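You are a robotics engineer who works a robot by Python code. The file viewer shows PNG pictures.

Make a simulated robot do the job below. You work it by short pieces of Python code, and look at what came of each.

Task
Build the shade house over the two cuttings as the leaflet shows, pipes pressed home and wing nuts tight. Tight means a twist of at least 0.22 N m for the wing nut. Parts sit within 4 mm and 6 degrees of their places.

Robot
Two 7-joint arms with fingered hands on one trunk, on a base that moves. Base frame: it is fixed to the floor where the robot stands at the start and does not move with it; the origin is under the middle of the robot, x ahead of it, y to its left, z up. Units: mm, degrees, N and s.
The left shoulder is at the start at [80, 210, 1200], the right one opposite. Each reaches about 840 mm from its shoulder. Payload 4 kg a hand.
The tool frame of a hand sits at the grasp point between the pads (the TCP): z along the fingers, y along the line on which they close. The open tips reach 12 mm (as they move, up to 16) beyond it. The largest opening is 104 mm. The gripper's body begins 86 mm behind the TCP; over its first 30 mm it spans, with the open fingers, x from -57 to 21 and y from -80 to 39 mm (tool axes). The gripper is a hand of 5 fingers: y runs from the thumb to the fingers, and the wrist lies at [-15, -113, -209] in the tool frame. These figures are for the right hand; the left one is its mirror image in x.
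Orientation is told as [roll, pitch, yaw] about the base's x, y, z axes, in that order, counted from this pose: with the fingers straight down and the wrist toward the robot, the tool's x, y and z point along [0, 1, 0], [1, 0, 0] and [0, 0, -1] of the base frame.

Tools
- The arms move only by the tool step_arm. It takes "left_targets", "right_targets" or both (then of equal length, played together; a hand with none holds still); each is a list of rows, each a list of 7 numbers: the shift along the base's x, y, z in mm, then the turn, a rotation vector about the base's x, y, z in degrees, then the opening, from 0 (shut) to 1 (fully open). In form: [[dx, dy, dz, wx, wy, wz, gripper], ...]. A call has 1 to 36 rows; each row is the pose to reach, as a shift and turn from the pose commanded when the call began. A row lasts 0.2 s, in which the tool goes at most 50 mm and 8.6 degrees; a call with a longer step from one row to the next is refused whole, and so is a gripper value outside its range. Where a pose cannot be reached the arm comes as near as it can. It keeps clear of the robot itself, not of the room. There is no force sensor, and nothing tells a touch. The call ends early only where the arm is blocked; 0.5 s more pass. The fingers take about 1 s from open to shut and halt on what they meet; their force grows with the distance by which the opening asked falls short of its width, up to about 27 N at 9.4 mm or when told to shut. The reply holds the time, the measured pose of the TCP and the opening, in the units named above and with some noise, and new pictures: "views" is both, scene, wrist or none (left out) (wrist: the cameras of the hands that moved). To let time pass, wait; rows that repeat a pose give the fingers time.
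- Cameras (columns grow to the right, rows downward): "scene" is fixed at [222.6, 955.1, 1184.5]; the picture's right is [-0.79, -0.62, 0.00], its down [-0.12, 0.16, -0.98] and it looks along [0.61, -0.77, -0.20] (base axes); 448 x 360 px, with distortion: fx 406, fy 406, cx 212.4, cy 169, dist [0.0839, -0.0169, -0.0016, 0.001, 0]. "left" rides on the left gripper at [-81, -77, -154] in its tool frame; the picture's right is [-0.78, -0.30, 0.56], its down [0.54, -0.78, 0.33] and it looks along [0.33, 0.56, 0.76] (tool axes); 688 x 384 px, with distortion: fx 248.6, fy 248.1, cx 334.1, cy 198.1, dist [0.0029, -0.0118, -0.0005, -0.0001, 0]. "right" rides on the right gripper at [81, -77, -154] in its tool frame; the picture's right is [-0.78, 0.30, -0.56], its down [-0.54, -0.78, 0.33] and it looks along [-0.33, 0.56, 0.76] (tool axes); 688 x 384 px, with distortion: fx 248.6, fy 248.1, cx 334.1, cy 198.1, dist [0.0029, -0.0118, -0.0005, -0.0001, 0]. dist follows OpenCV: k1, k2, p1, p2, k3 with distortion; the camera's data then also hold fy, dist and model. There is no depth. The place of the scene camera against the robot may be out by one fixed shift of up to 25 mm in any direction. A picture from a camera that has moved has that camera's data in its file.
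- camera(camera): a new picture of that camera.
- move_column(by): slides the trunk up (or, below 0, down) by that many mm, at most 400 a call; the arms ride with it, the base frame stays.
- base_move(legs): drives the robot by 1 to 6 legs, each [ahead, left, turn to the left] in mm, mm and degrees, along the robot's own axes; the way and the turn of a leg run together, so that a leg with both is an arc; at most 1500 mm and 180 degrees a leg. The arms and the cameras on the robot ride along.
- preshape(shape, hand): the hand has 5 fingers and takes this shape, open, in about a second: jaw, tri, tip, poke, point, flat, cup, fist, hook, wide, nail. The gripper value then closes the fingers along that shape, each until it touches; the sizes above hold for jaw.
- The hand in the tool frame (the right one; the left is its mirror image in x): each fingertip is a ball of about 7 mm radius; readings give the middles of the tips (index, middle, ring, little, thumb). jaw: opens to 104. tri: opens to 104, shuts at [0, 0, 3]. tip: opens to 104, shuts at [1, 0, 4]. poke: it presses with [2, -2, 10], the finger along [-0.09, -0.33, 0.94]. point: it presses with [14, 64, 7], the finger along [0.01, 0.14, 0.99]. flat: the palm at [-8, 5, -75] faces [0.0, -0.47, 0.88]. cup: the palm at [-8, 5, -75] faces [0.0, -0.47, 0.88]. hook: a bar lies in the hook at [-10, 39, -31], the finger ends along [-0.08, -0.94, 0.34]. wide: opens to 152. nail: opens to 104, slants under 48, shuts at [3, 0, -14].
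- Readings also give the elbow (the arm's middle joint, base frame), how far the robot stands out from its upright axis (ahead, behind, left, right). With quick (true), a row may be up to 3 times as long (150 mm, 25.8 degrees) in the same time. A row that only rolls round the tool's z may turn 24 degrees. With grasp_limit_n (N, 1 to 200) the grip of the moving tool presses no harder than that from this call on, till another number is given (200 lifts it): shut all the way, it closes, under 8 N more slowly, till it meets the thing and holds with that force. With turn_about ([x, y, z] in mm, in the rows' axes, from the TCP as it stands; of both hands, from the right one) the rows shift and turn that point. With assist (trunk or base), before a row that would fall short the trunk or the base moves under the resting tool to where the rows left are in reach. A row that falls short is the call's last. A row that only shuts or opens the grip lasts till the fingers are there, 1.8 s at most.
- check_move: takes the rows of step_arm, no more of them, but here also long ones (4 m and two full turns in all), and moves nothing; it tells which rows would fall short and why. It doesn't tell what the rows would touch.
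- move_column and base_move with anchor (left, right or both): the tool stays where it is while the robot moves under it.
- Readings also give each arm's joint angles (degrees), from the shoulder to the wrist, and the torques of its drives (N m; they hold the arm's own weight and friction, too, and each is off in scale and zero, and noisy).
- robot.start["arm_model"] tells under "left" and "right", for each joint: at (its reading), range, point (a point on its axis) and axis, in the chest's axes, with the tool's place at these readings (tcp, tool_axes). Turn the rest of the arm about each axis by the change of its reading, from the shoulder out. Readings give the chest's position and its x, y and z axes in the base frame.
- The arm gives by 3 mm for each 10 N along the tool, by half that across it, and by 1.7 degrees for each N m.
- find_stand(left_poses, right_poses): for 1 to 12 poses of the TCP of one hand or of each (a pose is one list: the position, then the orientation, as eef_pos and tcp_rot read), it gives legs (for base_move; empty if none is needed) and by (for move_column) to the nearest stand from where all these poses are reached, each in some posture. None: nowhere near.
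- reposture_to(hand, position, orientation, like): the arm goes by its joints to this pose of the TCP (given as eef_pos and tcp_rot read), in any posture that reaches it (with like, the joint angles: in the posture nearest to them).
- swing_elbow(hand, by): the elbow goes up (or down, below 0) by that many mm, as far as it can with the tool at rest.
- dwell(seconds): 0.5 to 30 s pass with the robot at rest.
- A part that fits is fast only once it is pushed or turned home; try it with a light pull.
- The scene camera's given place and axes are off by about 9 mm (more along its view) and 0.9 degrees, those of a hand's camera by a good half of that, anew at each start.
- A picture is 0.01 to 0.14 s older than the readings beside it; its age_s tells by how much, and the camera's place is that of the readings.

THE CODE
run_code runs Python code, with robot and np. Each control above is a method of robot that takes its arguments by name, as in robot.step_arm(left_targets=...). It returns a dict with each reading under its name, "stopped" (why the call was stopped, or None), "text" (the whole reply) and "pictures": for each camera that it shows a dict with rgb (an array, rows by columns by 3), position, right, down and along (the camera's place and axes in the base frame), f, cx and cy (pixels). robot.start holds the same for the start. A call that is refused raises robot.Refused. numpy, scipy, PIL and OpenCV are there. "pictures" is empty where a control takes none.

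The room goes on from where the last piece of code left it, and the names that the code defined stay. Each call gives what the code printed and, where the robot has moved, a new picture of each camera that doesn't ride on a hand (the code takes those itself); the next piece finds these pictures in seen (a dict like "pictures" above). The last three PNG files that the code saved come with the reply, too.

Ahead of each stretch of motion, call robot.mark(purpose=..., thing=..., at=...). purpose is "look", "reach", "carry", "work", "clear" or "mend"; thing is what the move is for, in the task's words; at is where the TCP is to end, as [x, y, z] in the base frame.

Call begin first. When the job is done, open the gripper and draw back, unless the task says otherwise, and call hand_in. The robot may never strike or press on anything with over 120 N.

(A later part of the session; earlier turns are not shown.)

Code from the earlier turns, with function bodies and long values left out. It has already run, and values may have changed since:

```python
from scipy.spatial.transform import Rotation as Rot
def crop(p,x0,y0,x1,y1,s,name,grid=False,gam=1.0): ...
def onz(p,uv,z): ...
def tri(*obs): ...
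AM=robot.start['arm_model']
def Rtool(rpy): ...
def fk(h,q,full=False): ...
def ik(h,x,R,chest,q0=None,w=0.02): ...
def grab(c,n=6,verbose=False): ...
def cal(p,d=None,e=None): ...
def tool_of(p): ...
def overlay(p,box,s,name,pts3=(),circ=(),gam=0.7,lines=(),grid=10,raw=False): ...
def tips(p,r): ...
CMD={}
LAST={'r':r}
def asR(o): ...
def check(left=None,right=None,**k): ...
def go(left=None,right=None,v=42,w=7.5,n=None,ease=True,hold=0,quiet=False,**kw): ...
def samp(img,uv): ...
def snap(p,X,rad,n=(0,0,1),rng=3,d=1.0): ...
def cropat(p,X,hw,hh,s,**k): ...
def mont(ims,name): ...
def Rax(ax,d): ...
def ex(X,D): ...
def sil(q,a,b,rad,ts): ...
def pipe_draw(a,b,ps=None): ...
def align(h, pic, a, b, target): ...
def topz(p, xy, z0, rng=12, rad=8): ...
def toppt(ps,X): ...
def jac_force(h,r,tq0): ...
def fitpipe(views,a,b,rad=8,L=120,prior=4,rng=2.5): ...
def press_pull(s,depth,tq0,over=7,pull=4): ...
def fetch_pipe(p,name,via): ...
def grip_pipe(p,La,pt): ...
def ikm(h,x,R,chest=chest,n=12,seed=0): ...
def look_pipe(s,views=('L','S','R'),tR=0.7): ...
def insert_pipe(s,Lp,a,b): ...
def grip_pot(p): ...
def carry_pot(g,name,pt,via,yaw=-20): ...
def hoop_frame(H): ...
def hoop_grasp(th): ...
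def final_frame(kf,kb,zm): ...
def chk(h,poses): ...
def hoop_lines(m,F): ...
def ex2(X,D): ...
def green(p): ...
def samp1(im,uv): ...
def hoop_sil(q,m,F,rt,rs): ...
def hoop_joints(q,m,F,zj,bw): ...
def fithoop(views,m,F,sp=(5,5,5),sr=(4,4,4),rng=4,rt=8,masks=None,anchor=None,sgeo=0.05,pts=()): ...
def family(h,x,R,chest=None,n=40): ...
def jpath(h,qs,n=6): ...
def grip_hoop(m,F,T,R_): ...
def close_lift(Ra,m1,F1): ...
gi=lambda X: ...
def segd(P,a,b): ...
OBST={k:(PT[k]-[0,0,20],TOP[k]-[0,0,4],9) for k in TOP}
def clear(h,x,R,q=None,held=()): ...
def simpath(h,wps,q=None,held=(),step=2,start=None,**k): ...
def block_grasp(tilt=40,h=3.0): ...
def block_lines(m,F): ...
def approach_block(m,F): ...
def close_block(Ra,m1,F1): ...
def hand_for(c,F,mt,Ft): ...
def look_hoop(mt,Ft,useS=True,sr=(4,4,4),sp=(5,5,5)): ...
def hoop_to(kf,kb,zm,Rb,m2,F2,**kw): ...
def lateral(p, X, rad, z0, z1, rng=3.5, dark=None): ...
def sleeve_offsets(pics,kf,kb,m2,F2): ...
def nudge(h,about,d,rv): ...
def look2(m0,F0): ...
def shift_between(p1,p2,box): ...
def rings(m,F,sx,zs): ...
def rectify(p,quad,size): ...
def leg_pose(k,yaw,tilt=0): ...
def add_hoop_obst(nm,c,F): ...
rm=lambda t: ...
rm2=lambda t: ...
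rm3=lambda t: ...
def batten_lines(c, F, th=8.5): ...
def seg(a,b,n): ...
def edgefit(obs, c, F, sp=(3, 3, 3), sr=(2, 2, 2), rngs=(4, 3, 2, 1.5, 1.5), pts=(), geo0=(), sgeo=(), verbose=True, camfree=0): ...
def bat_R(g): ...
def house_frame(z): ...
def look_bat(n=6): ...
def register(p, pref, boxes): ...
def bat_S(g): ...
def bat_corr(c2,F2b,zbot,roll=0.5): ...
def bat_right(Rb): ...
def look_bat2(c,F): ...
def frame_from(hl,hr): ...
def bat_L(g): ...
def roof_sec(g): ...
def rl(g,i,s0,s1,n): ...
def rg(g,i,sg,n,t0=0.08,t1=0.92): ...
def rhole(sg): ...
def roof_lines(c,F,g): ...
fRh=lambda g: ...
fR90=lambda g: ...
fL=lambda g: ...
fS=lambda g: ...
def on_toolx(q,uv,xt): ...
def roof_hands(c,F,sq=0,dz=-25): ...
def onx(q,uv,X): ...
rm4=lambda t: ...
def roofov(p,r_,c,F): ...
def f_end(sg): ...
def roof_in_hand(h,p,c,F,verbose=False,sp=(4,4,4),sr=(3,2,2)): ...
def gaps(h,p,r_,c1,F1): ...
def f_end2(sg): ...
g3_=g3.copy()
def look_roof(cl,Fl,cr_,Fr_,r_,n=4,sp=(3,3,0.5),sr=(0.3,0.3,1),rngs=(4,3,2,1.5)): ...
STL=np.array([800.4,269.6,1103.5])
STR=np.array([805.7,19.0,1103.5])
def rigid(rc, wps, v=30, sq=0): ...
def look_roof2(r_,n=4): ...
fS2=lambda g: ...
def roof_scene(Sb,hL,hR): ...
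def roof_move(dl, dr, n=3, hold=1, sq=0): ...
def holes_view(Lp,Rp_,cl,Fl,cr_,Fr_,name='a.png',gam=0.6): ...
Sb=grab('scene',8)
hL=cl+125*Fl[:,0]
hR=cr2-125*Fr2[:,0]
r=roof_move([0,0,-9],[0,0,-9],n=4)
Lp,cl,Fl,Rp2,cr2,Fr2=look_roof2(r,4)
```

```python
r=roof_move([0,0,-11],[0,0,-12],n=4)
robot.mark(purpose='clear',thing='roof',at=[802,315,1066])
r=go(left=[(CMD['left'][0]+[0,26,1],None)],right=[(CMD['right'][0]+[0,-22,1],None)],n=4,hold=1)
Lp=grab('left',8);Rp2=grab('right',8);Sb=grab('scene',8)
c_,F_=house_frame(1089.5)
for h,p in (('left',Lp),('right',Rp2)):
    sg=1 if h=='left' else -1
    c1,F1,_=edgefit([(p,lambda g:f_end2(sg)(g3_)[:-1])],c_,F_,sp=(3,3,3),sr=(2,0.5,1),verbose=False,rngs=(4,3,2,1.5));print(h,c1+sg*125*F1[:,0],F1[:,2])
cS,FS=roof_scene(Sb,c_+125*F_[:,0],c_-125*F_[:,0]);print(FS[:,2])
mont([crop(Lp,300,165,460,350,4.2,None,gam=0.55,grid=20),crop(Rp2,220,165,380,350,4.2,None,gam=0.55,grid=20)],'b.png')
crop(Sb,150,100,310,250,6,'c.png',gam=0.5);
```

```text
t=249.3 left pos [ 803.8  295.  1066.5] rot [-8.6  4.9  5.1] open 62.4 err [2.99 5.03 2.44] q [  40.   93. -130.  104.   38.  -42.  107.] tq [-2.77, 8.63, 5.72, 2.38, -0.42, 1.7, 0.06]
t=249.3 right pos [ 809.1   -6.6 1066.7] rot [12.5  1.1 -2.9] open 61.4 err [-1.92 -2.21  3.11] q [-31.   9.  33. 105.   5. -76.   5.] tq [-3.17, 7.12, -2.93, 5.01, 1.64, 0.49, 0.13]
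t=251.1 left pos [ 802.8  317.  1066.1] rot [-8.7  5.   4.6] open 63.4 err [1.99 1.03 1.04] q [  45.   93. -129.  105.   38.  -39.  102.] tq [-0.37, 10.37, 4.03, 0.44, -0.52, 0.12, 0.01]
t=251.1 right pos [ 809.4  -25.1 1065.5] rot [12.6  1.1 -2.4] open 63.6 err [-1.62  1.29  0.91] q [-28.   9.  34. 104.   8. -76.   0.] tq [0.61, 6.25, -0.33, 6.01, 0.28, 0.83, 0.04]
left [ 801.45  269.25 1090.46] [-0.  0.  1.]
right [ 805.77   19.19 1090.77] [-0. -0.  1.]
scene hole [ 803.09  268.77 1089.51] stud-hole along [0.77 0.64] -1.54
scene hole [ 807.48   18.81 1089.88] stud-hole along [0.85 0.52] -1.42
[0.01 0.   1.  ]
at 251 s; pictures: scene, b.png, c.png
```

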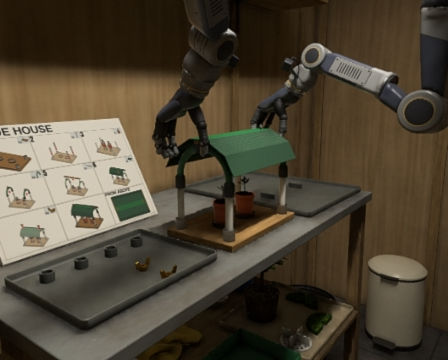

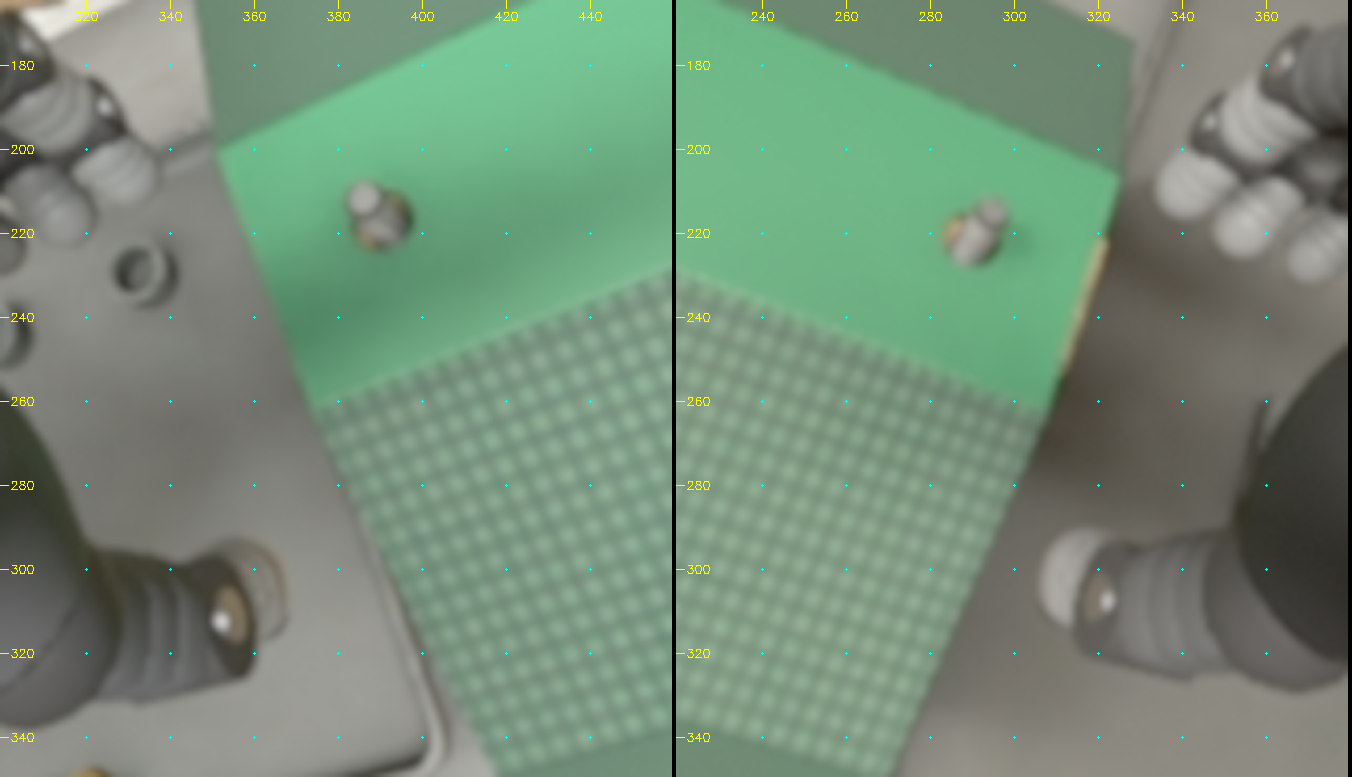

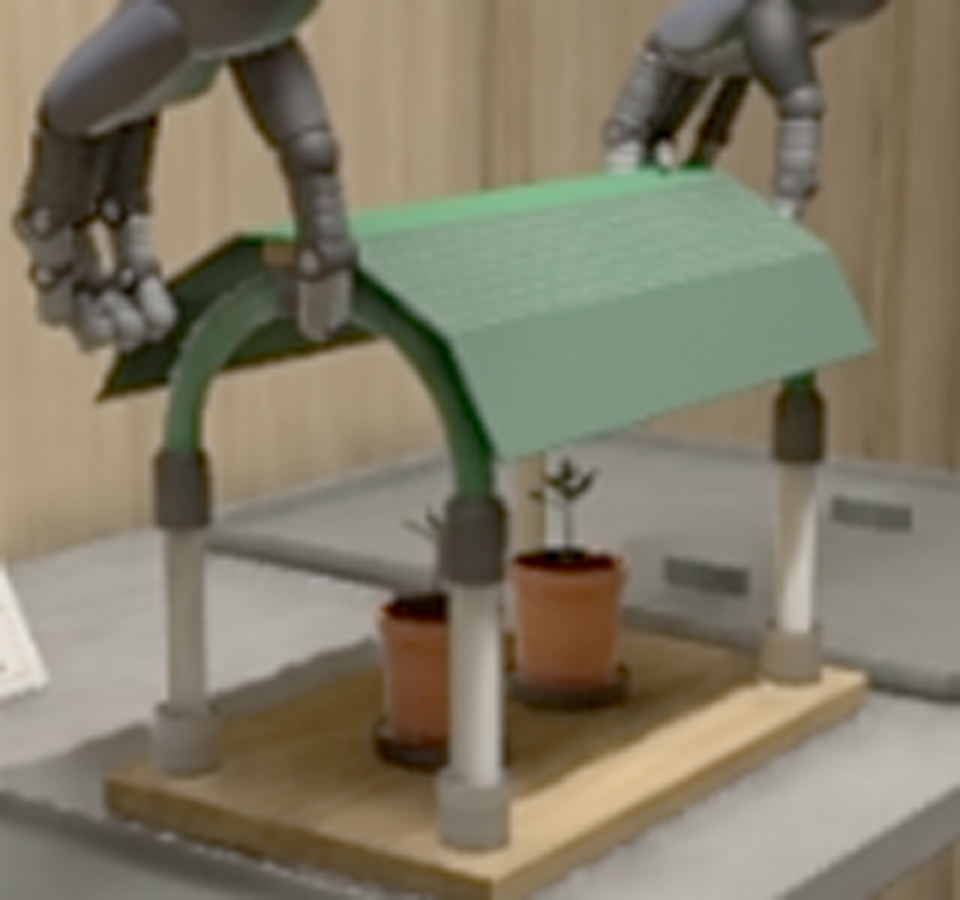

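```python
x,R,P,A=fk('left',r['left_joint angles'],True)
print('q7 axis in tool',R.T@A[6],'point',R.T@(P[6]-x))
print({k:v for k,v in r.items() if 'allow' in k}, r['chest position'])
STLp=onz(cal(Lp),(386,211.2),1103.3);STRp=onz(cal(Rp2),(295,214.8),1103.3);print(STLp,STRp)
N1=np.array([791,467,864.]);N2=np.array([727,462.8,864.])
mont([cropat(Lp,N1,22,22,14,gam=0.7),cropat(Sb,(N1+N2)/2,30,18,14,gam=0.7)],'a.png')
def yaw_range(h,X,ch,q0,yaw0):
    q,e,er,el=ik(h,X,Rtool([0,0,yaw0]),ch,q0);out={}
    rg_=np.array(AM[h]['range'])
    for sg in(1,-1):
        qq=q.copy();y=yaw0
        while abs(y-yaw0)<300:
            q2,e,er,el=ik(h,X,Rtool([0,0,y+sg*5]),ch,qq)
            if e>1 or np.abs(q2-qq).max()>22 or np.min(np.minimum(q2-rg_[:,0],rg_[:,1]-q2))<2: break
            qq=q2;y+=sg*5
        out[sg]=(y,qq.round())
    return q.round(),out
ch=np.array(r['chest position'])
for dz in (0,-60,-120):
    print('dz',dz)
    print(' L@L',yaw_range('left',STL,ch+[0,0,dz],np.array(r['left_joint angles']),0))
    print(' L@R',yaw_range('left',STR,ch+[0,0,dz],np.array(r['left_joint angles']),0))
    print(' R@R',yaw_range('right',STR,ch+[0,0,dz],np.array(r['right_joint angles']),0))
```

```text
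q7 axis in tool [ 0.  -0.6 -0.8] point [  14.98  -71.43 -153.33]
{"left joints allow a turn about the tool's z of": [360.0, -130.0], "right joints allow a turn about the tool's z of": [200.0, -200.0]} [328.8, 143.3, 1438.3]
[ 801.06  269.47 1103.3 ] [ 805.7    18.87 1103.3 ]
dz 0
 L@L (array([  33.,   97., -125.,  109.,   39.,  -54.,  104.]), {1: (110, array([   9.,   80., -103.,   67.,   79., -111.,  169.])), -1: (-50, array([  31.,  110., -144.,  100.,   33.,    2.,   75.]))})
 L@R (array([ -12.,   89., -116.,   77.,   55.,  -69.,  104.]), {1: (85, array([ -45.,   79., -102.,    9.,   77., -105.,  139.])), -1: (-150, array([ -26.,   78.,  -90.,    8.,  121.,  -95., -118.]))})
 R@R (array([-37.,  14.,  26., 108., -12., -84.,   7.]), {1: (85, array([ -12.,   33.,   23.,   83.,   27., -113.,  -82.])), -1: (-80, array([ -46.,   35.,   27.,   80.,  -56., -112.,   82.]))})
dz -60
 L@L (array([  35.,  108., -120.,  113.,   51.,  -53.,   99.]), {1: (110, array([   8.,   94., -110.,   71.,   94., -109.,  170.])), -1: (-35, array([  36.,  118., -133.,  109.,   61.,  -12.,   64.]))})
 L@R (array([ -11.,   97., -112.,   80.,   62.,  -72.,  101.]), {1: (90, array([ -44.,   85., -105.,   12.,   82., -112.,  142.])), -1: (-155, array([ -25.,   83.,  -87.,   11.,  118., -102., -117.]))})
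 R@R (array([-34.,  23.,  24., 112., -15., -96.,   3.]), {1: (60, array([ -16.,   33.,   25.,   98.,   22., -111.,  -56.])), -1: (-65, array([ -44.,   36.,   22.,   91.,  -56., -113.,   62.]))})
dz -120
 L@L (array([  39.,  117., -111.,  115.,   65.,  -54.,   91.]), {1: (110, array([   8.,  106., -114.,   72.,  106., -109.,  167.])), -1: (-165, array([  20.,   90.,  -92.,   55.,  121., -111., -124.]))})
 L@R (array([ -10.,  104., -108.,   82.,   69.,  -76.,   97.]), {1: (75, array([ -35.,   95., -108.,   33.,   84., -113.,  138.])), -1: (-160, array([ -28.,   89.,  -84.,    6.,  116., -110., -120.]))})
 R@R (array([ -31.,   34.,   20.,  114.,  -18., -107.,   -1.]), {1: (35, array([ -21.,   37.,   24.,  109.,    8., -113.,  -32.])), -1: (-40, array([ -39.,   38.,   16.,  104.,  -47., -113.,   34.]))})
at 251 s; pictures: a.png
```

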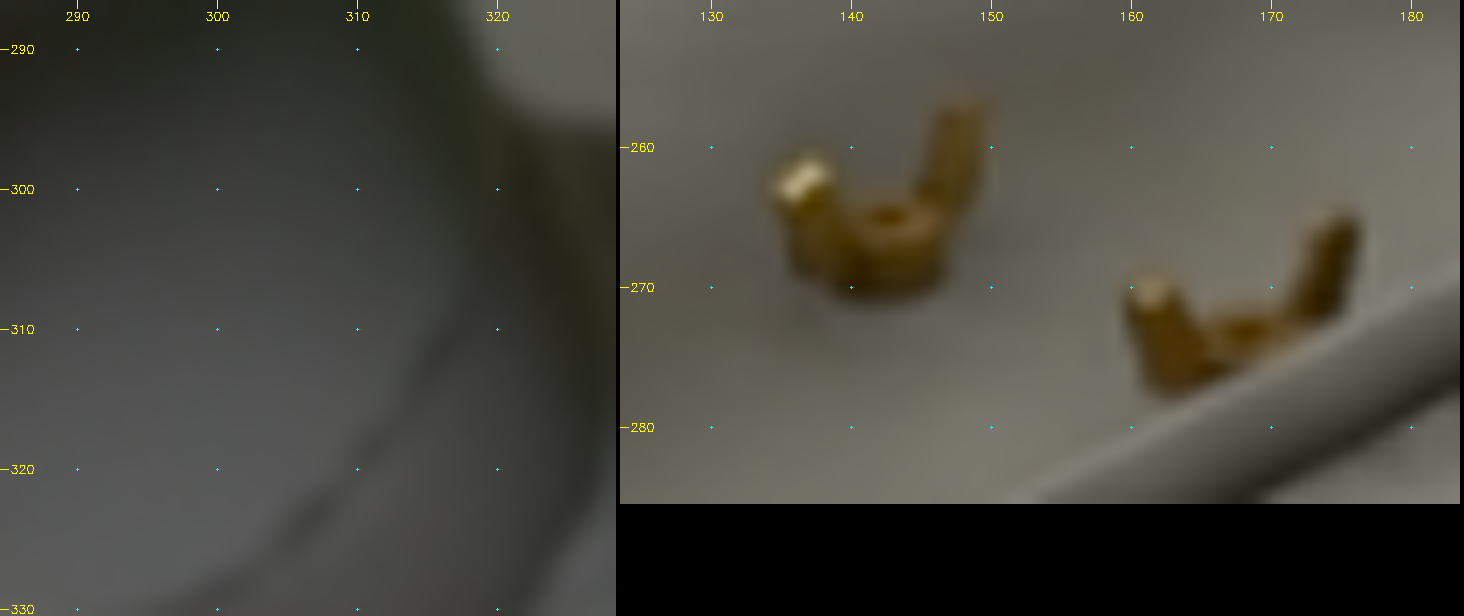

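```python
qs=cal(Sb)
for nm,a,b,hb in (('n1',(136.5,262.3),(147.8,257.3),(142.6,265)),('n2',(161.4,270.3),(174.3,265.3),(168.2,273))):
    A_,B_=onz(qs,a,878),onz(qs,b,878);print(nm,A_,B_,'span',np.linalg.norm(A_-B_).round(1),'dir',np.degrees(np.arctan2(*(A_-B_)[1::-1])).round(0),'hub',onz(qs,hb,864))
STL=np.array([800.8,269.5,1103.3]);STR=np.array([805.7,18.9,1103.3])
c_,F_=house_frame(1090)
for s in (-60,-25,25,60): OBST[f'roof{s}']=(c_+F_@[135,s,-abs(s)*0.5-8],c_+F_@[-135,s,-abs(s)*0.5-8],12)
for s in (-90,90): OBST[f'roof{s}']=(c_+F_@[140,s,-66],c_+F_@[-140,s,-66],8)
WN=[([800,385,1050],[-5,3,3],0.8),([795,455,985],[0,0,0],0.5),([791,467,915],[0,0,0],0.36)]
WRb=[([790,-80,1075],None),([740,-170,1090],[5,0,0])]
sv=CMD['left'][2];CMD['left'][2]=1.0
simpath('left',WN,step=1);check(left=WN,right=WRb);CMD['left'][2]=sv
```

```text
n1 [783.36 487.11 878.  ] [783.48 458.66 878.  ] span 28.5 dir 90.0 hub [788.91 467.58 864.  ]
n2 [722.12 482.91 878.  ] [718.2  453.76 878.  ] span 29.4 dir 82.0 hub [725.74 462.37 864.  ]
0 [ 801.  341. 1063.] [  48.   93. -131.  104.   36.  -37.  100.] 0 elbow [ 597.  582. 1468.] clear 35 hand10 roof-25
1 [ 800.  378. 1052.] [  52.   93. -134.  103.   32.  -33.   98.] 0 elbow [ 580.  595. 1469.] clear 70 hand10 roof-25
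2 [ 799.  413. 1035.] [  56.   91. -136.  100.   26.  -30.   96.] 0 elbow [ 563.  607. 1457.] clear 103 hand6 batten
3 [ 797.  444. 1006.] [  60.   86. -138.   95.   18.  -27.   95.] 0 elbow [ 546.  618. 1432.] clear 103 hand11 roof25
4 [794. 459. 973.] [  62.   79. -139.   90.   12.  -26.   94.] 0 elbow [ 534.  621. 1399.] clear 93 hand11 roof60
5 [792. 466. 934.] [  63.   72. -139.   83.    7.  -23.   93.] 0 elbow [ 526.  617. 1364.] clear 66 hand10 table
6 [791. 467. 915.] [  63.   69. -139.   80.    4.  -22.   93.] 0 elbow [ 522.  613. 1346.] clear 47 hand10 table
7 rows: every row is in reach
left fingertips at the last pose, as now bent (base frame): [[833.0, 463.0, 912.0], [833.0, 480.0, 912.0], [833.0, 496.0, 916.0], [835.0, 512.0, 928.0], [753.0, 469.0, 913.0]]
right fingertips at the last pose, as now bent (base frame): [[778.0, -163.0, 1088.0], [778.0, -180.0, 1086.0], [779.0, -196.0, 1089.0], [781.0, -213.0, 1099.0], [699.0, -169.0, 1088.0]]
at 251 s; pictures: scene
```

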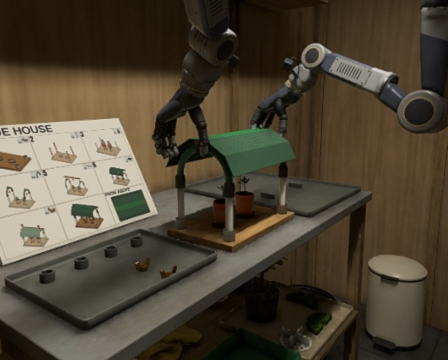

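```python
robot.mark(purpose='reach',thing='first wing nut',at=[790,467,866])
r=robot.preshape(shape='tri',hand='left');LAST['r']=r;CMD['left'][2]=1.0
WN[-1]=([790,467,912],[0,0,0],0.36)
r=go(left=WN,right=WRb,hold=1)
Ln=grab('left',10);Sn=grab('scene',8);print(r['left_fingertips'])
mont([cropat(Ln,N1,30,30,12,gam=0.7,grid=5),cropat(Ln,N2,30,30,12,gam=0.7,grid=5)],'a.png')
overlay(Ln,(0,0,688,384),2,'b.png',gam=0.7,grid=50);
```

```text
t=254.5 left pos [791.4 469.6 912.4] rot [-0.2 -0.1  0. ] open 38.2 err [1.4 2.6 0.4] q [  65.   67. -137.   79.    5.  -22.   89.] tq [0.37, 10.76, 3.34, 2.04, -0.41, 0.08, 0.02]
t=254.5 right pos [ 739.7 -168.2 1091.9] rot [ 5.3 -0.2  0. ] open 63.6 err [-0.3  1.8  1.9] q [-12.   6.  47. 114.  20. -89. -29.] tq [-0.13, 4.9, -0.54, 5.56, 0.42, 0.61, 0.1]
[[-9.0, 25.5, 4.2], [9.5, 26.5, 3.1], [24.7, -6.6, -55.8], [35.3, -9.4, -61.6], [0.1, -23.9, 3.6]]
at 254 s; pictures: scene, a.png, b.png
```

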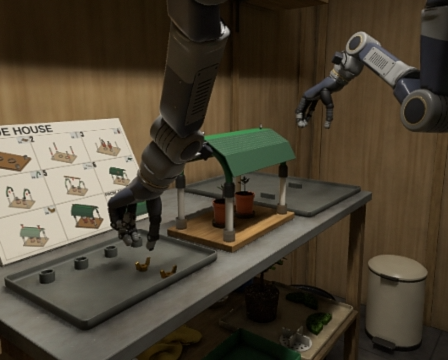

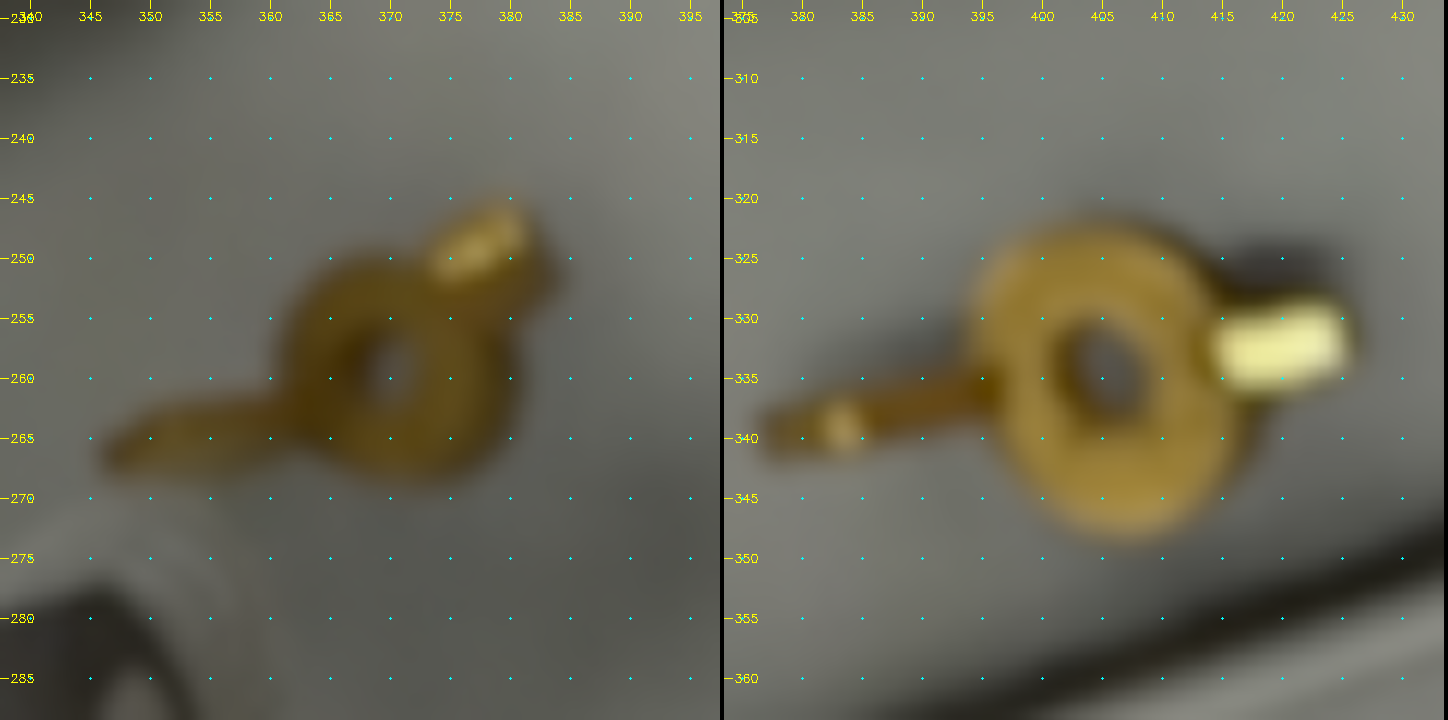

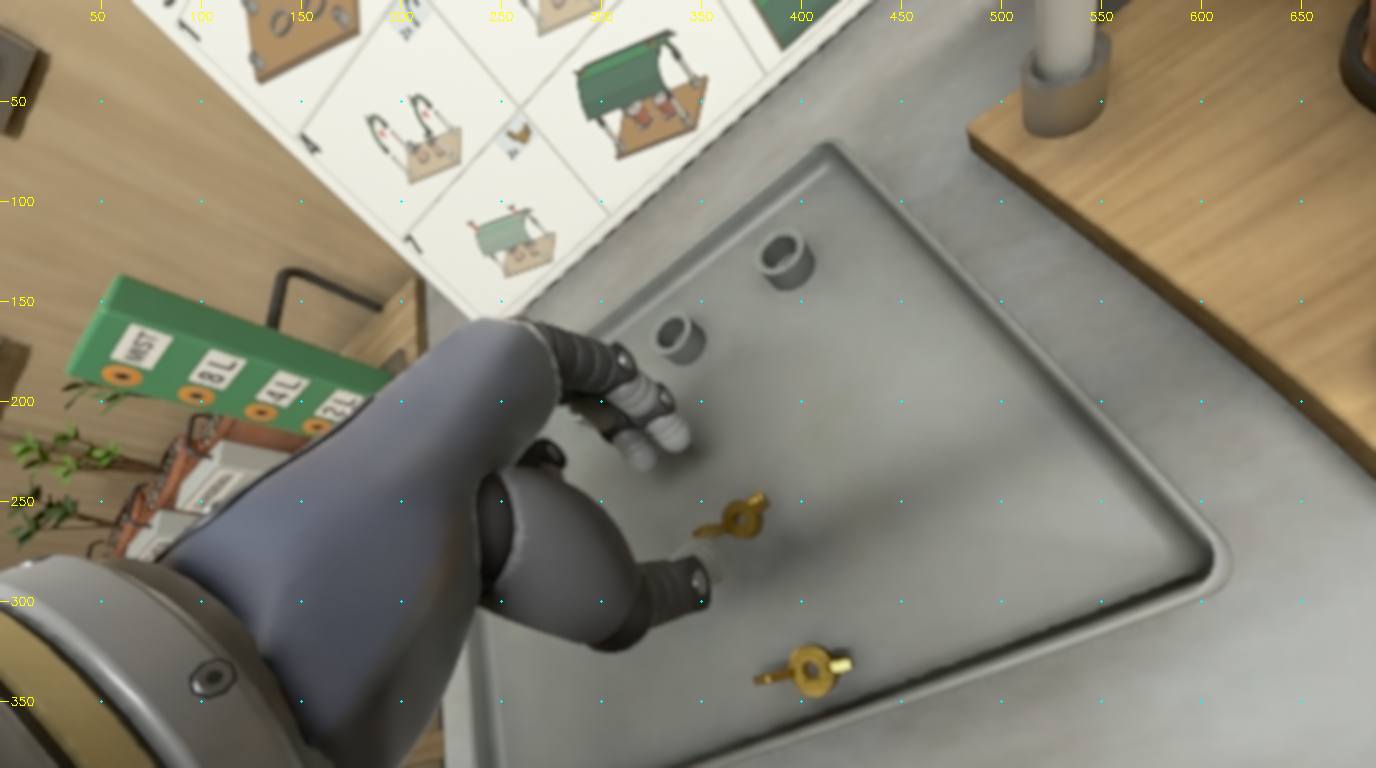

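```python
ql=cal(Ln);qs=cal(Sn);NP={}
for nm,ul,us in (('h1',(369.3,258.7),(142.6,265.0)),('a1',(348.5,266),(136.5,262.3)),('b1',(377.3,248.7),(147.8,257.3)),('h2',(404.8,334.5),(168.2,273)),('a2',(380.5,339.5),(161.4,270.3)),('b2',(419.8,332.6),(174.3,265.3))):
    NP[nm],e=tri((ql,ul),(qs,us));print(nm,NP[nm],e)
def nut_lines(c,yaw,G=dict(r=8.5,h=7.5,r0=7.5,r1=15,z1=22,w=3.8,t=1.8)):
    # c: middle of the hub's underside; yaw: heading of the wings from +y
    F=Rax('z',yaw);L=[]
    for s in(1,-1):
        a=np.array([0,s*(G['r0']+2),G['h']-3]);b=np.array([0,s*G['r1'],G['z1']]);d=(b-a)/np.linalg.norm(b-a);n=np.array([0,d[2],-d[1]])
        for tx in (-G['t'],G['t']): L.append(c+(np.array([a-n*G['w'],b-n*G['w'],b+n*G['w'],a+n*G['w']])+[tx,0,0])@F.T)
    return dict(lines=L,circ=[(c,G['r']),(c+[0,0,G['h']],G['r']),(c+[0,0,G['h']],3.3)])
ims=[];ims2=[]
for i in '12':
    d=NP['a'+i]-NP['b'+i];yw=np.degrees(np.arctan2(-d[0],d[1]));c=NP['h'+i]-[0,0,7.5];print(i,yw,np.linalg.norm(d))
    ims.append(cropat(Ln,c+[0,0,10],26,22,13,gam=0.7,grid=5,**nut_lines(c,yw)));ims2.append(cropat(Sn,c+[0,0,10],14,14,24,gam=0.7,grid=5,**nut_lines(c,yw)))
mont(ims,'a.png');mont(ims2,'b.png')
mont([cropat(Sn,NP['h1'],14,14,24,gam=0.6,grid=5),cropat(Ln,np.array([1085,480,900.]),1,1,1) if False else crop(Ln,245,52,272,82,22,None,gam=0.9)],'c.png')
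```

```text
h1 [791.  466.1 863. ] [0.3, 0.3]
a1 [789.9 482.1 874.7] [0.6, 0.6]
b1 [791.6 451.7 873.6] [0.3, 0.3]
h2 [726.5 462.2 863.8] [0.5, 0.5]
a2 [728.7 477.4 874.3] [0.7, 0.7]
b2 [724.2 447.7 874.1] [0.1, 0.1]
1 3.200706701018449 30.4673595836594
2 -8.615648184164115 30.03964047720943
at 254 s; pictures: a.png, b.png, c.png
```

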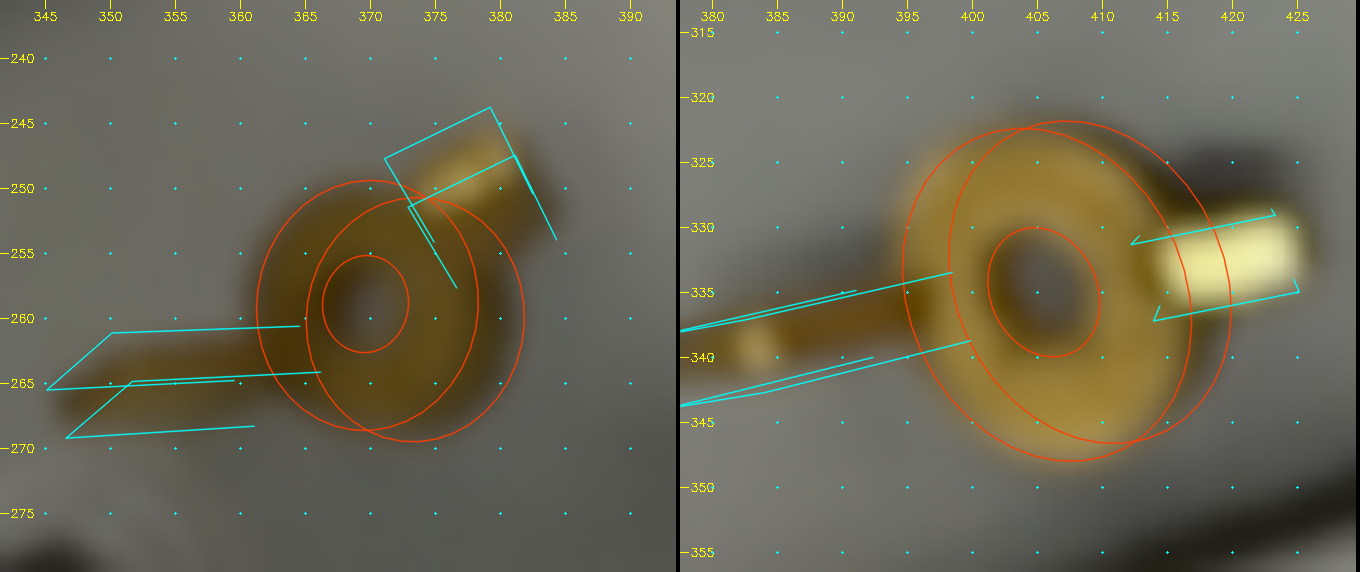

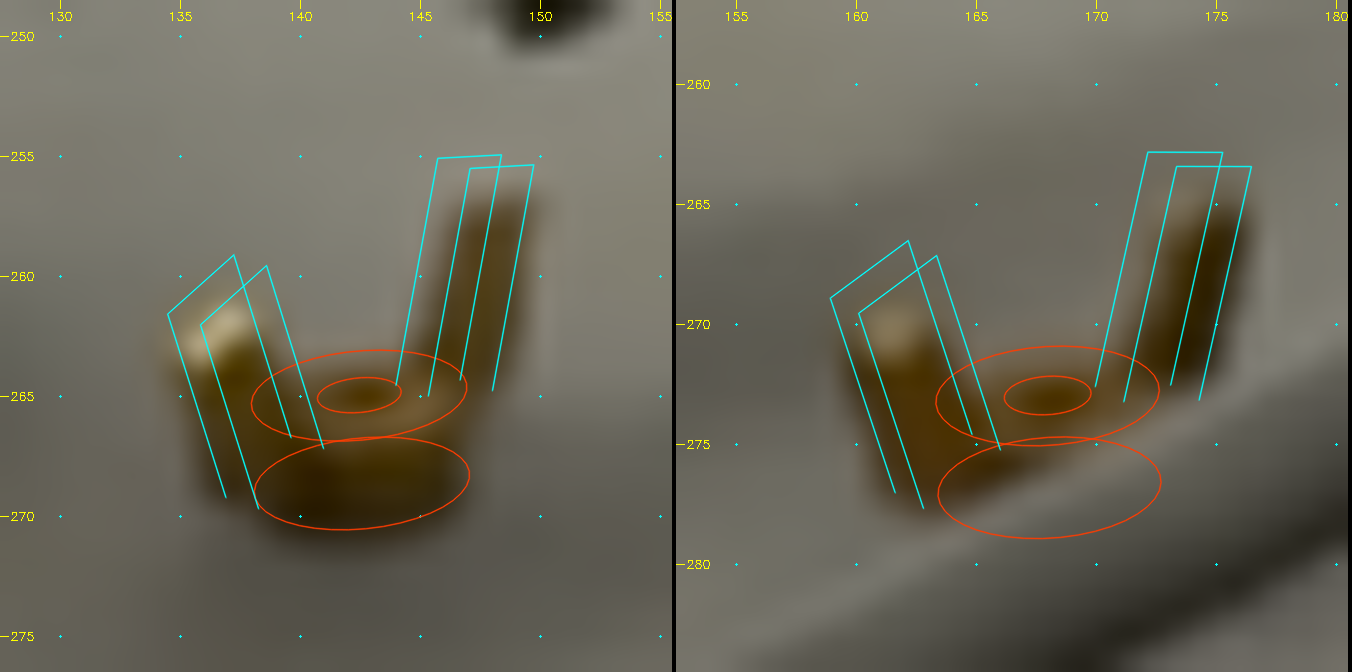

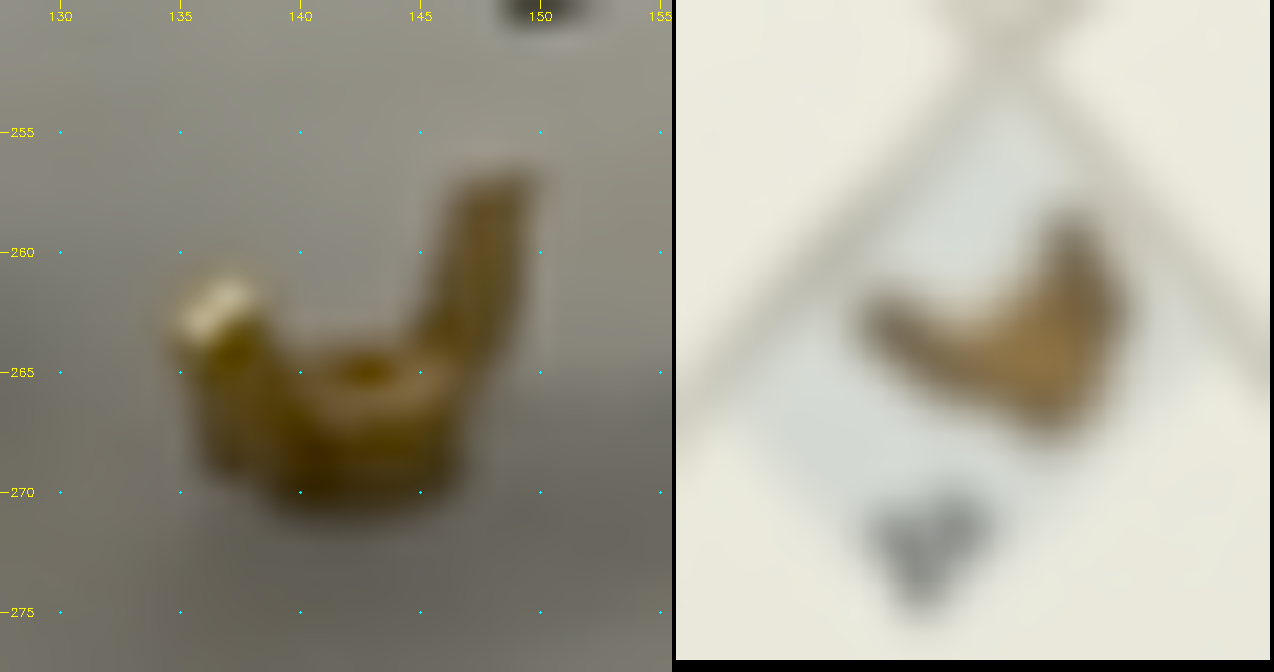

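```python
NG=dict(r=8.5,h=8,r0=7.5,r1=15,z1=19.5,w=3.9,t=1.7)
x,R=tool_of(Ln);off=x-CMD['left'][0];print(off)
yw1=3.0;Rn1=Rtool([0,0,yw1]);n1=np.array([791.0,466.1,855.3])
Tg=n1+[0,0,11.5]-Rn1@[0.2,1.5,0]
r=go(left=[(Tg-off+[0,0,10],Rn1,0.31),(Tg-off,Rn1,0.3)],v=16,hold=1)
La=grab('left',6);Sa=grab('scene',6);x,R=tool_of(La);print(x,Tg,r['left_fingertips'])
k=nut_lines(n1,yw1,NG);k['circ']+=[(t,7,None) for t in tips(La,r)]
mont([cropat(La,n1+[0,0,8],42,45,9,gam=0.6,grid=5,**k),cropat(Sa,n1+[0,0,12],20,20,18,gam=0.6,grid=5,**k)],'a.png')
```

```text
[0.79 0.97 0.52]
t=255.8 left pos [790.1 465.6 866. ] rot [0.1 0.1 3.2] open 31.7 err [ 1.37  0.75 -0.28] q [  65.   58. -134.   70.    0.  -22.   89.] tq [-0.42, 9.85, 2.99, 2.41, -0.18, -0.01, 0.08]
[789.57 466.74 866.06] [789.51 465.82 866.8 ] [[-8.7, 23.1, 4.0], [9.3, 23.8, 3.7], [25.1, -6.7, -54.8], [35.6, -8.1, -62.0], [0.1, -23.9, 3.6]]
at 256 s; pictures: scene, a.png
```

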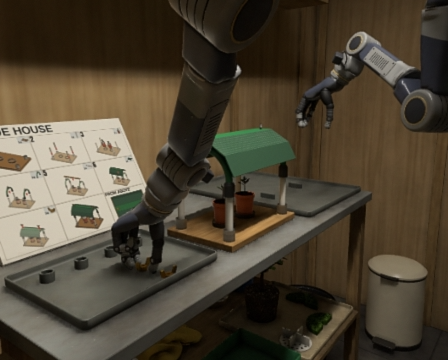

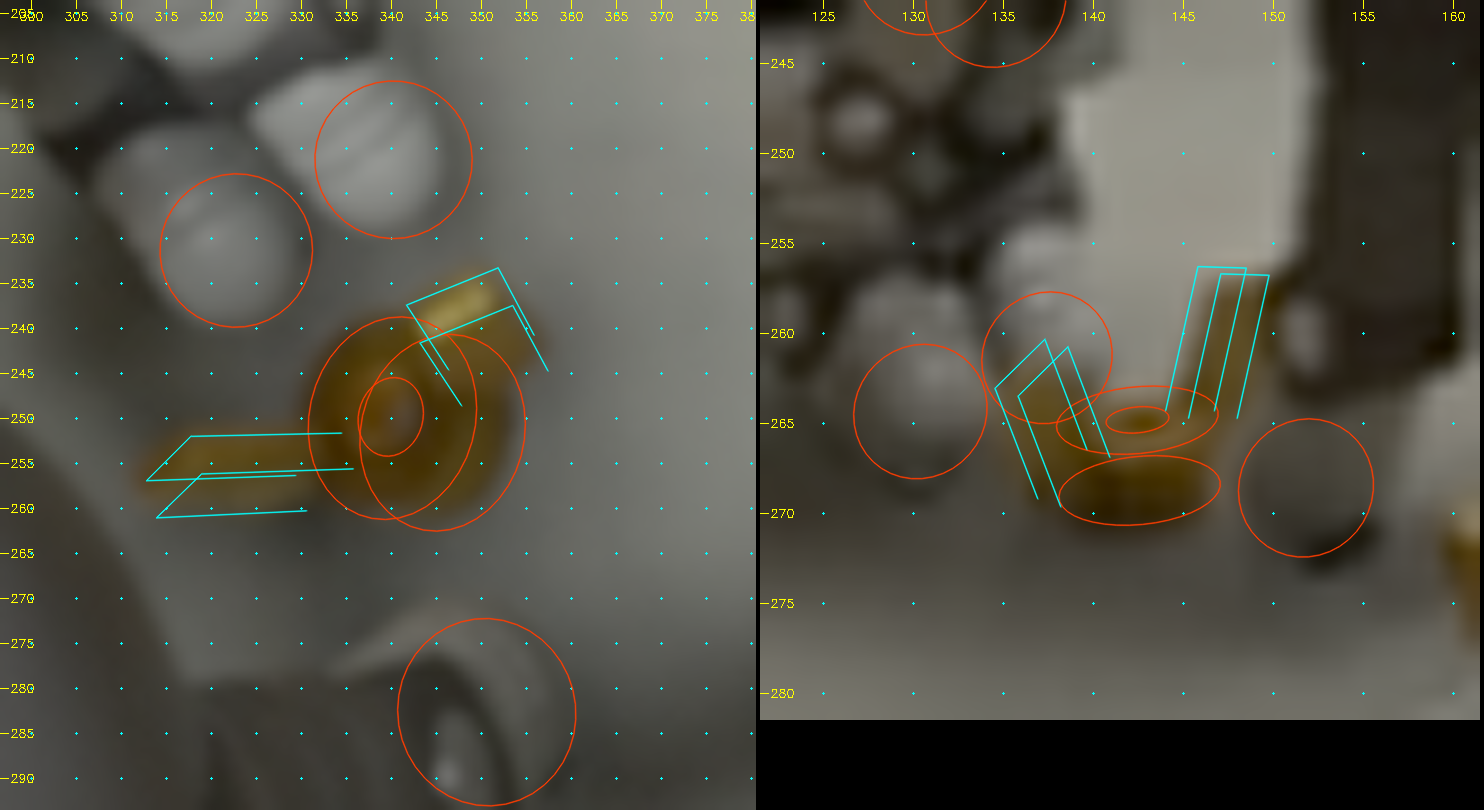

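```python
r=go(left=[(None,None,0.05)],n=2,ease=False,hold=1,grasp_limit_n=8);print(r['left_fingertips'])
Lc=grab('left',3)
robot.mark(purpose='carry',thing='first wing nut',at=[800,269,1112])
r=go(left=[(CMD['left'][0]+[0,0,24],None)],n=3,ease=False,hold=1);print(r['left_fingertips'])
Lb=grab('left',8);Sb=grab('scene',8);x,R=tool_of(Lb)
nc=x+R@[0.2,1.5,10.8]
k=nut_lines(nc,yw1,NG);k['circ']+=[(t,7,None) for t in tips(Lb,r)]
mont([cropat(Lb,nc+[0,0,8],36,40,10,gam=0.55,grid=5),cropat(Sb,nc+[0,0,12],20,20,18,gam=0.55,grid=5,**k)],'a.png')
print(shift_between(Lc,Lb,(312,232,358,264)))
```

```text
t=257.7 left pos [790.2 465.2 865.7] rot [0.1 0.  3.2] open 17.2 err [ 1.47  0.35 -0.58] q [  65.   57. -134.   70.    0.  -22.   89.] tq [0.04, 9.9, 2.94, 2.08, -0.25, -0.02, -0.01]
[[-7.5, 14.0, 3.1], [9.6, 14.5, 2.9], [24.7, -5.7, -64.8], [37.0, -6.1, -69.2], [-1.0, -10.8, 0.9]]
t=259.1 left pos [788.7 466.2 890.8] rot [0.1 0.  3.2] open 9.3 err [-0.03  1.35  0.52] q [  65.   63. -136.   76.    3.  -24.   90.] tq [-0.39, 11.16, 3.6, 1.99, -0.28, -0.01, 0.03]
[[-8.5, 11.0, 3.5], [9.1, 10.0, 4.5], [25.3, -7.5, -55.8], [36.2, -8.0, -62.8], [0.6, -9.5, 2.2]]
[0.4000000059604645, -0.019999999552965164]
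at 259 s; pictures: scene, a.png
```

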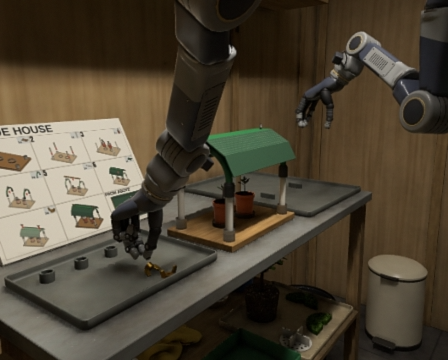

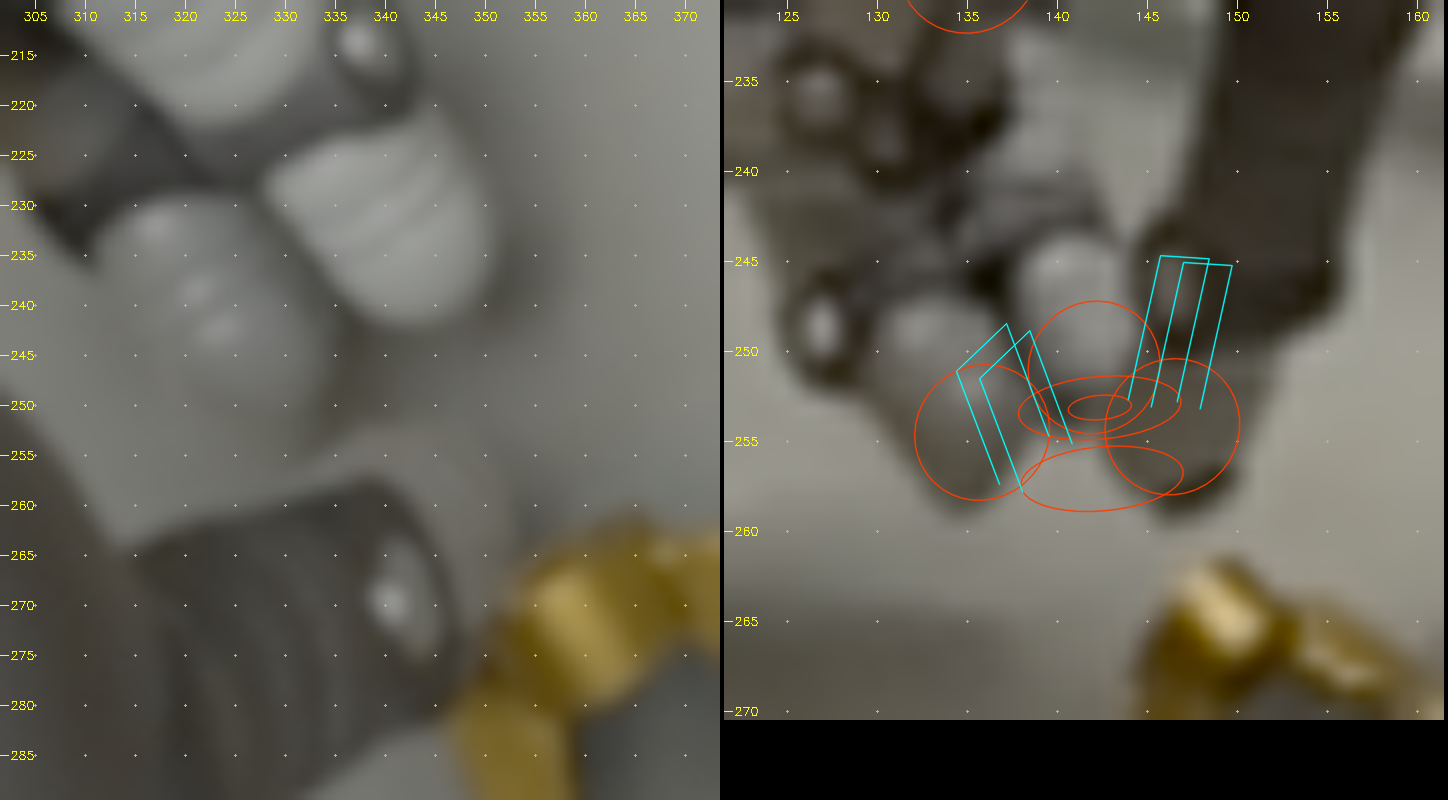

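```python
mont([crop(Lc,300,205,380,295,8,None,gam=0.55,grid=5),crop(Lb,325,240,405,330,8,None,gam=0.6,grid=5)],'a.png')
crop(Sb,130,240,190,290,20,'b.png',gam=0.6,grid=5);
```

```text
at 259 s; pictures: a.png, b.png
```

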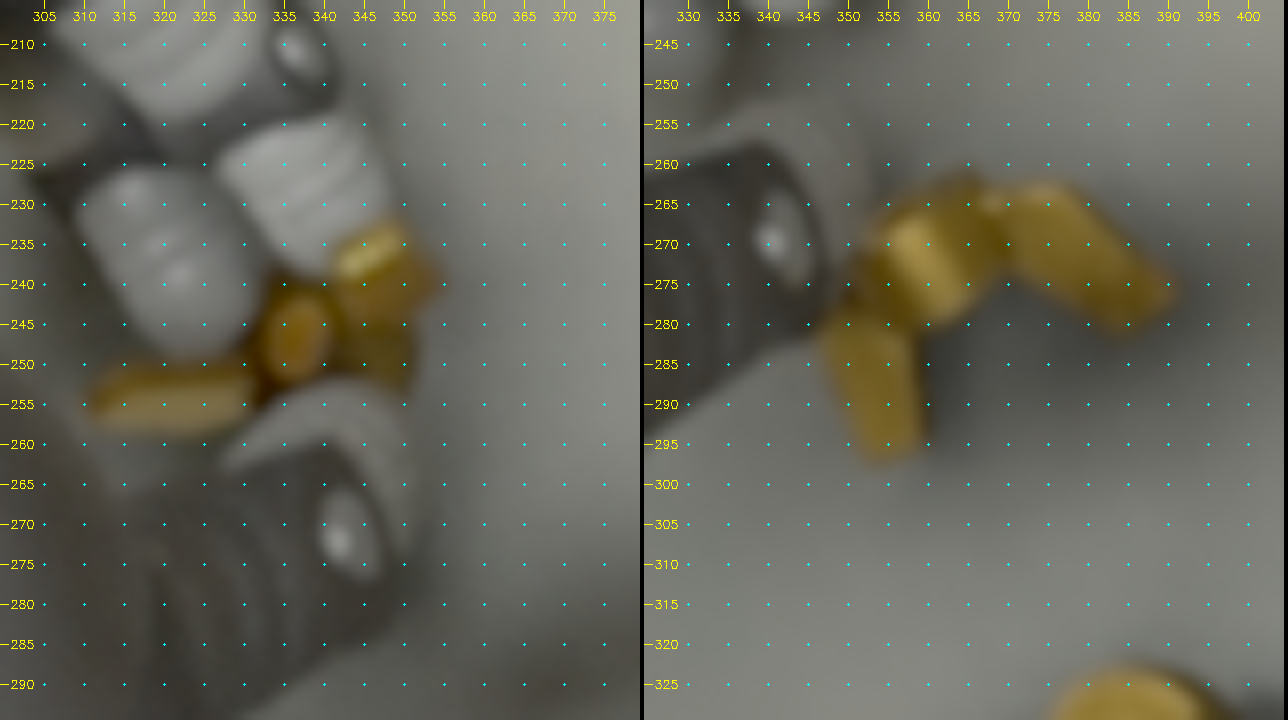

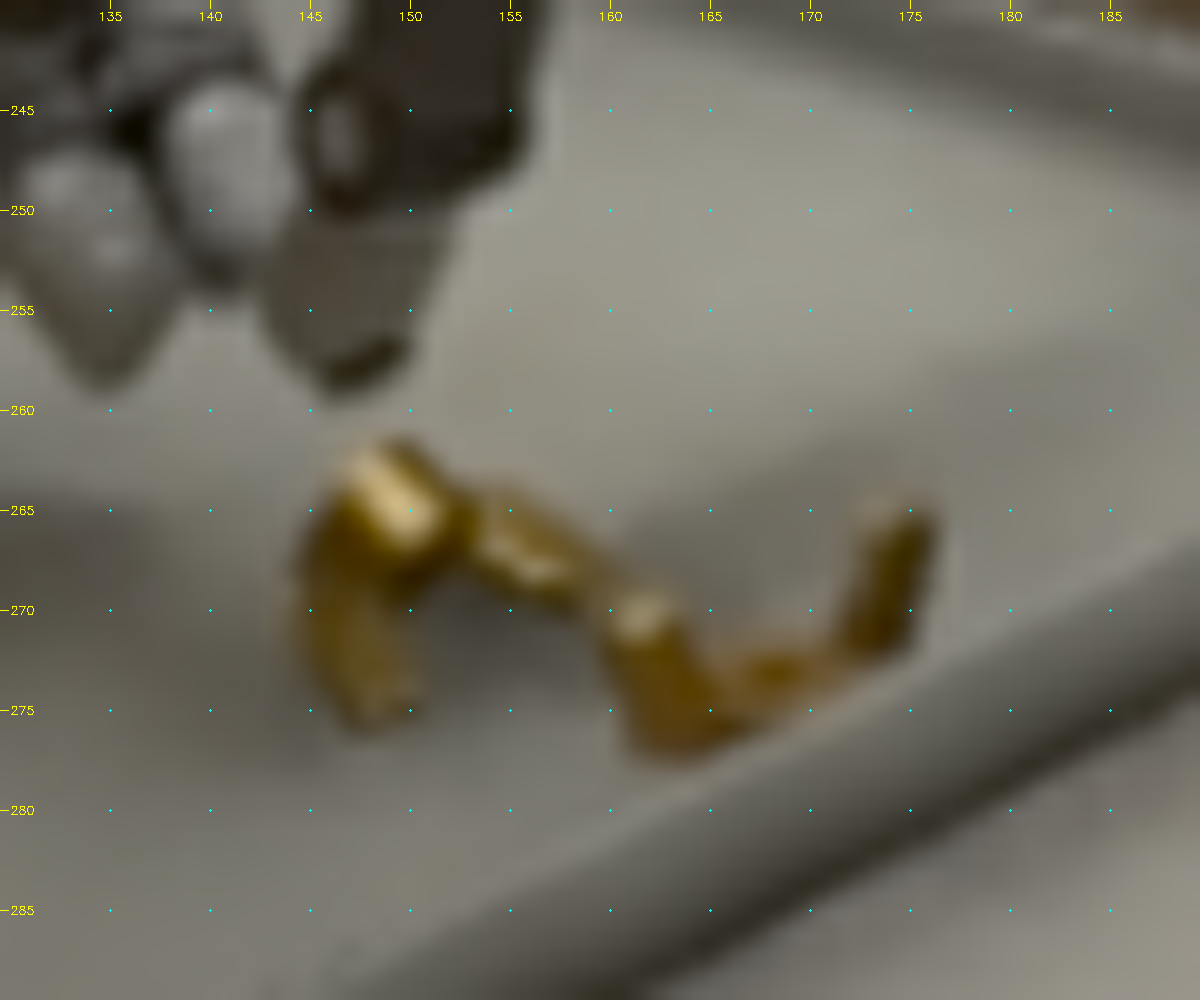

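```python
ql=cal(Lb);qs=cal(Sb);NL={}
for nm,ul,us in (('tipA',(355,296),(148.7,275.3)),('tipB',(388,279),(159,270.3)),('top',(358.3,272),(149.2,264.2))):
    NL[nm],e=tri((ql,ul),(qs,us));print(nm,NL[nm],e)
robot.mark(purpose='reach',thing='second wing nut',at=[728,475,873])
r=robot.preshape(shape='tip',hand='left');LAST['r']=r;CMD['left'][2]=1.0
yw2=-8.6;Rn2=Rtool([0,0,yw2]);n2=np.array([726.5,462.2,855.5])
Tg=n2+Rn2@[13.3-0.4,0,0]+[0,0,18.3];off=np.array([0.7,1.0,0.0])
r=go(left=[(Tg-off+[18,-2,24],Rn2,0.55),(Tg-off+[0,0,17],Rn2,0.17)],v=25,hold=1);print(r['left_fingertips'])
La=grab('left',8);Sa=grab('scene',6);Rref=grab('right',8);x,R=tool_of(La);print(x,Tg)
k=nut_lines(n2,yw2,NG);k['circ']+=[(t,7,None) for t in tips(La,r)]
mont([cropat(La,n2+[0,8,16],46,50,8,gam=0.6,grid=5,**k),cropat(Sa,n2+[0,5,20],20,22,16,gam=0.6,grid=5,**k)],'a.png')
overlay(Rref,(0,0,688,384),1.6,'b.png',gam=0.7,grid=50,pts3=[STR,STL]);
```

```text
tipA [760.4 479.8 856.5] [0.9, 0.9]
tipB [763.7 449.4 853.6] [0.3, 0.3]
top [773.9 464.8 868.9] [0.4, 0.4]
t=261.8 left pos [729.2 475.1 891.7] rot [ 0.2  0.  -8.4] open 23.0 err [1.47 1.15 0.9 ] q [  78.   64. -141.   82.   -7.  -15.   84.] tq [-0.29, 10.23, 3.53, 2.55, -0.17, 0.09, 0.05]
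[[-1.1, 19.1, 4.5], [8.9, -3.5, -46.8], [25.9, -7.6, -54.9], [37.3, -8.1, -62.0], [-0.2, -21.3, 2.6]]
[728.59 475.33 890.79] [728.43 474.95 873.8 ]
at 262 s; pictures: scene, a.png, b.png
```

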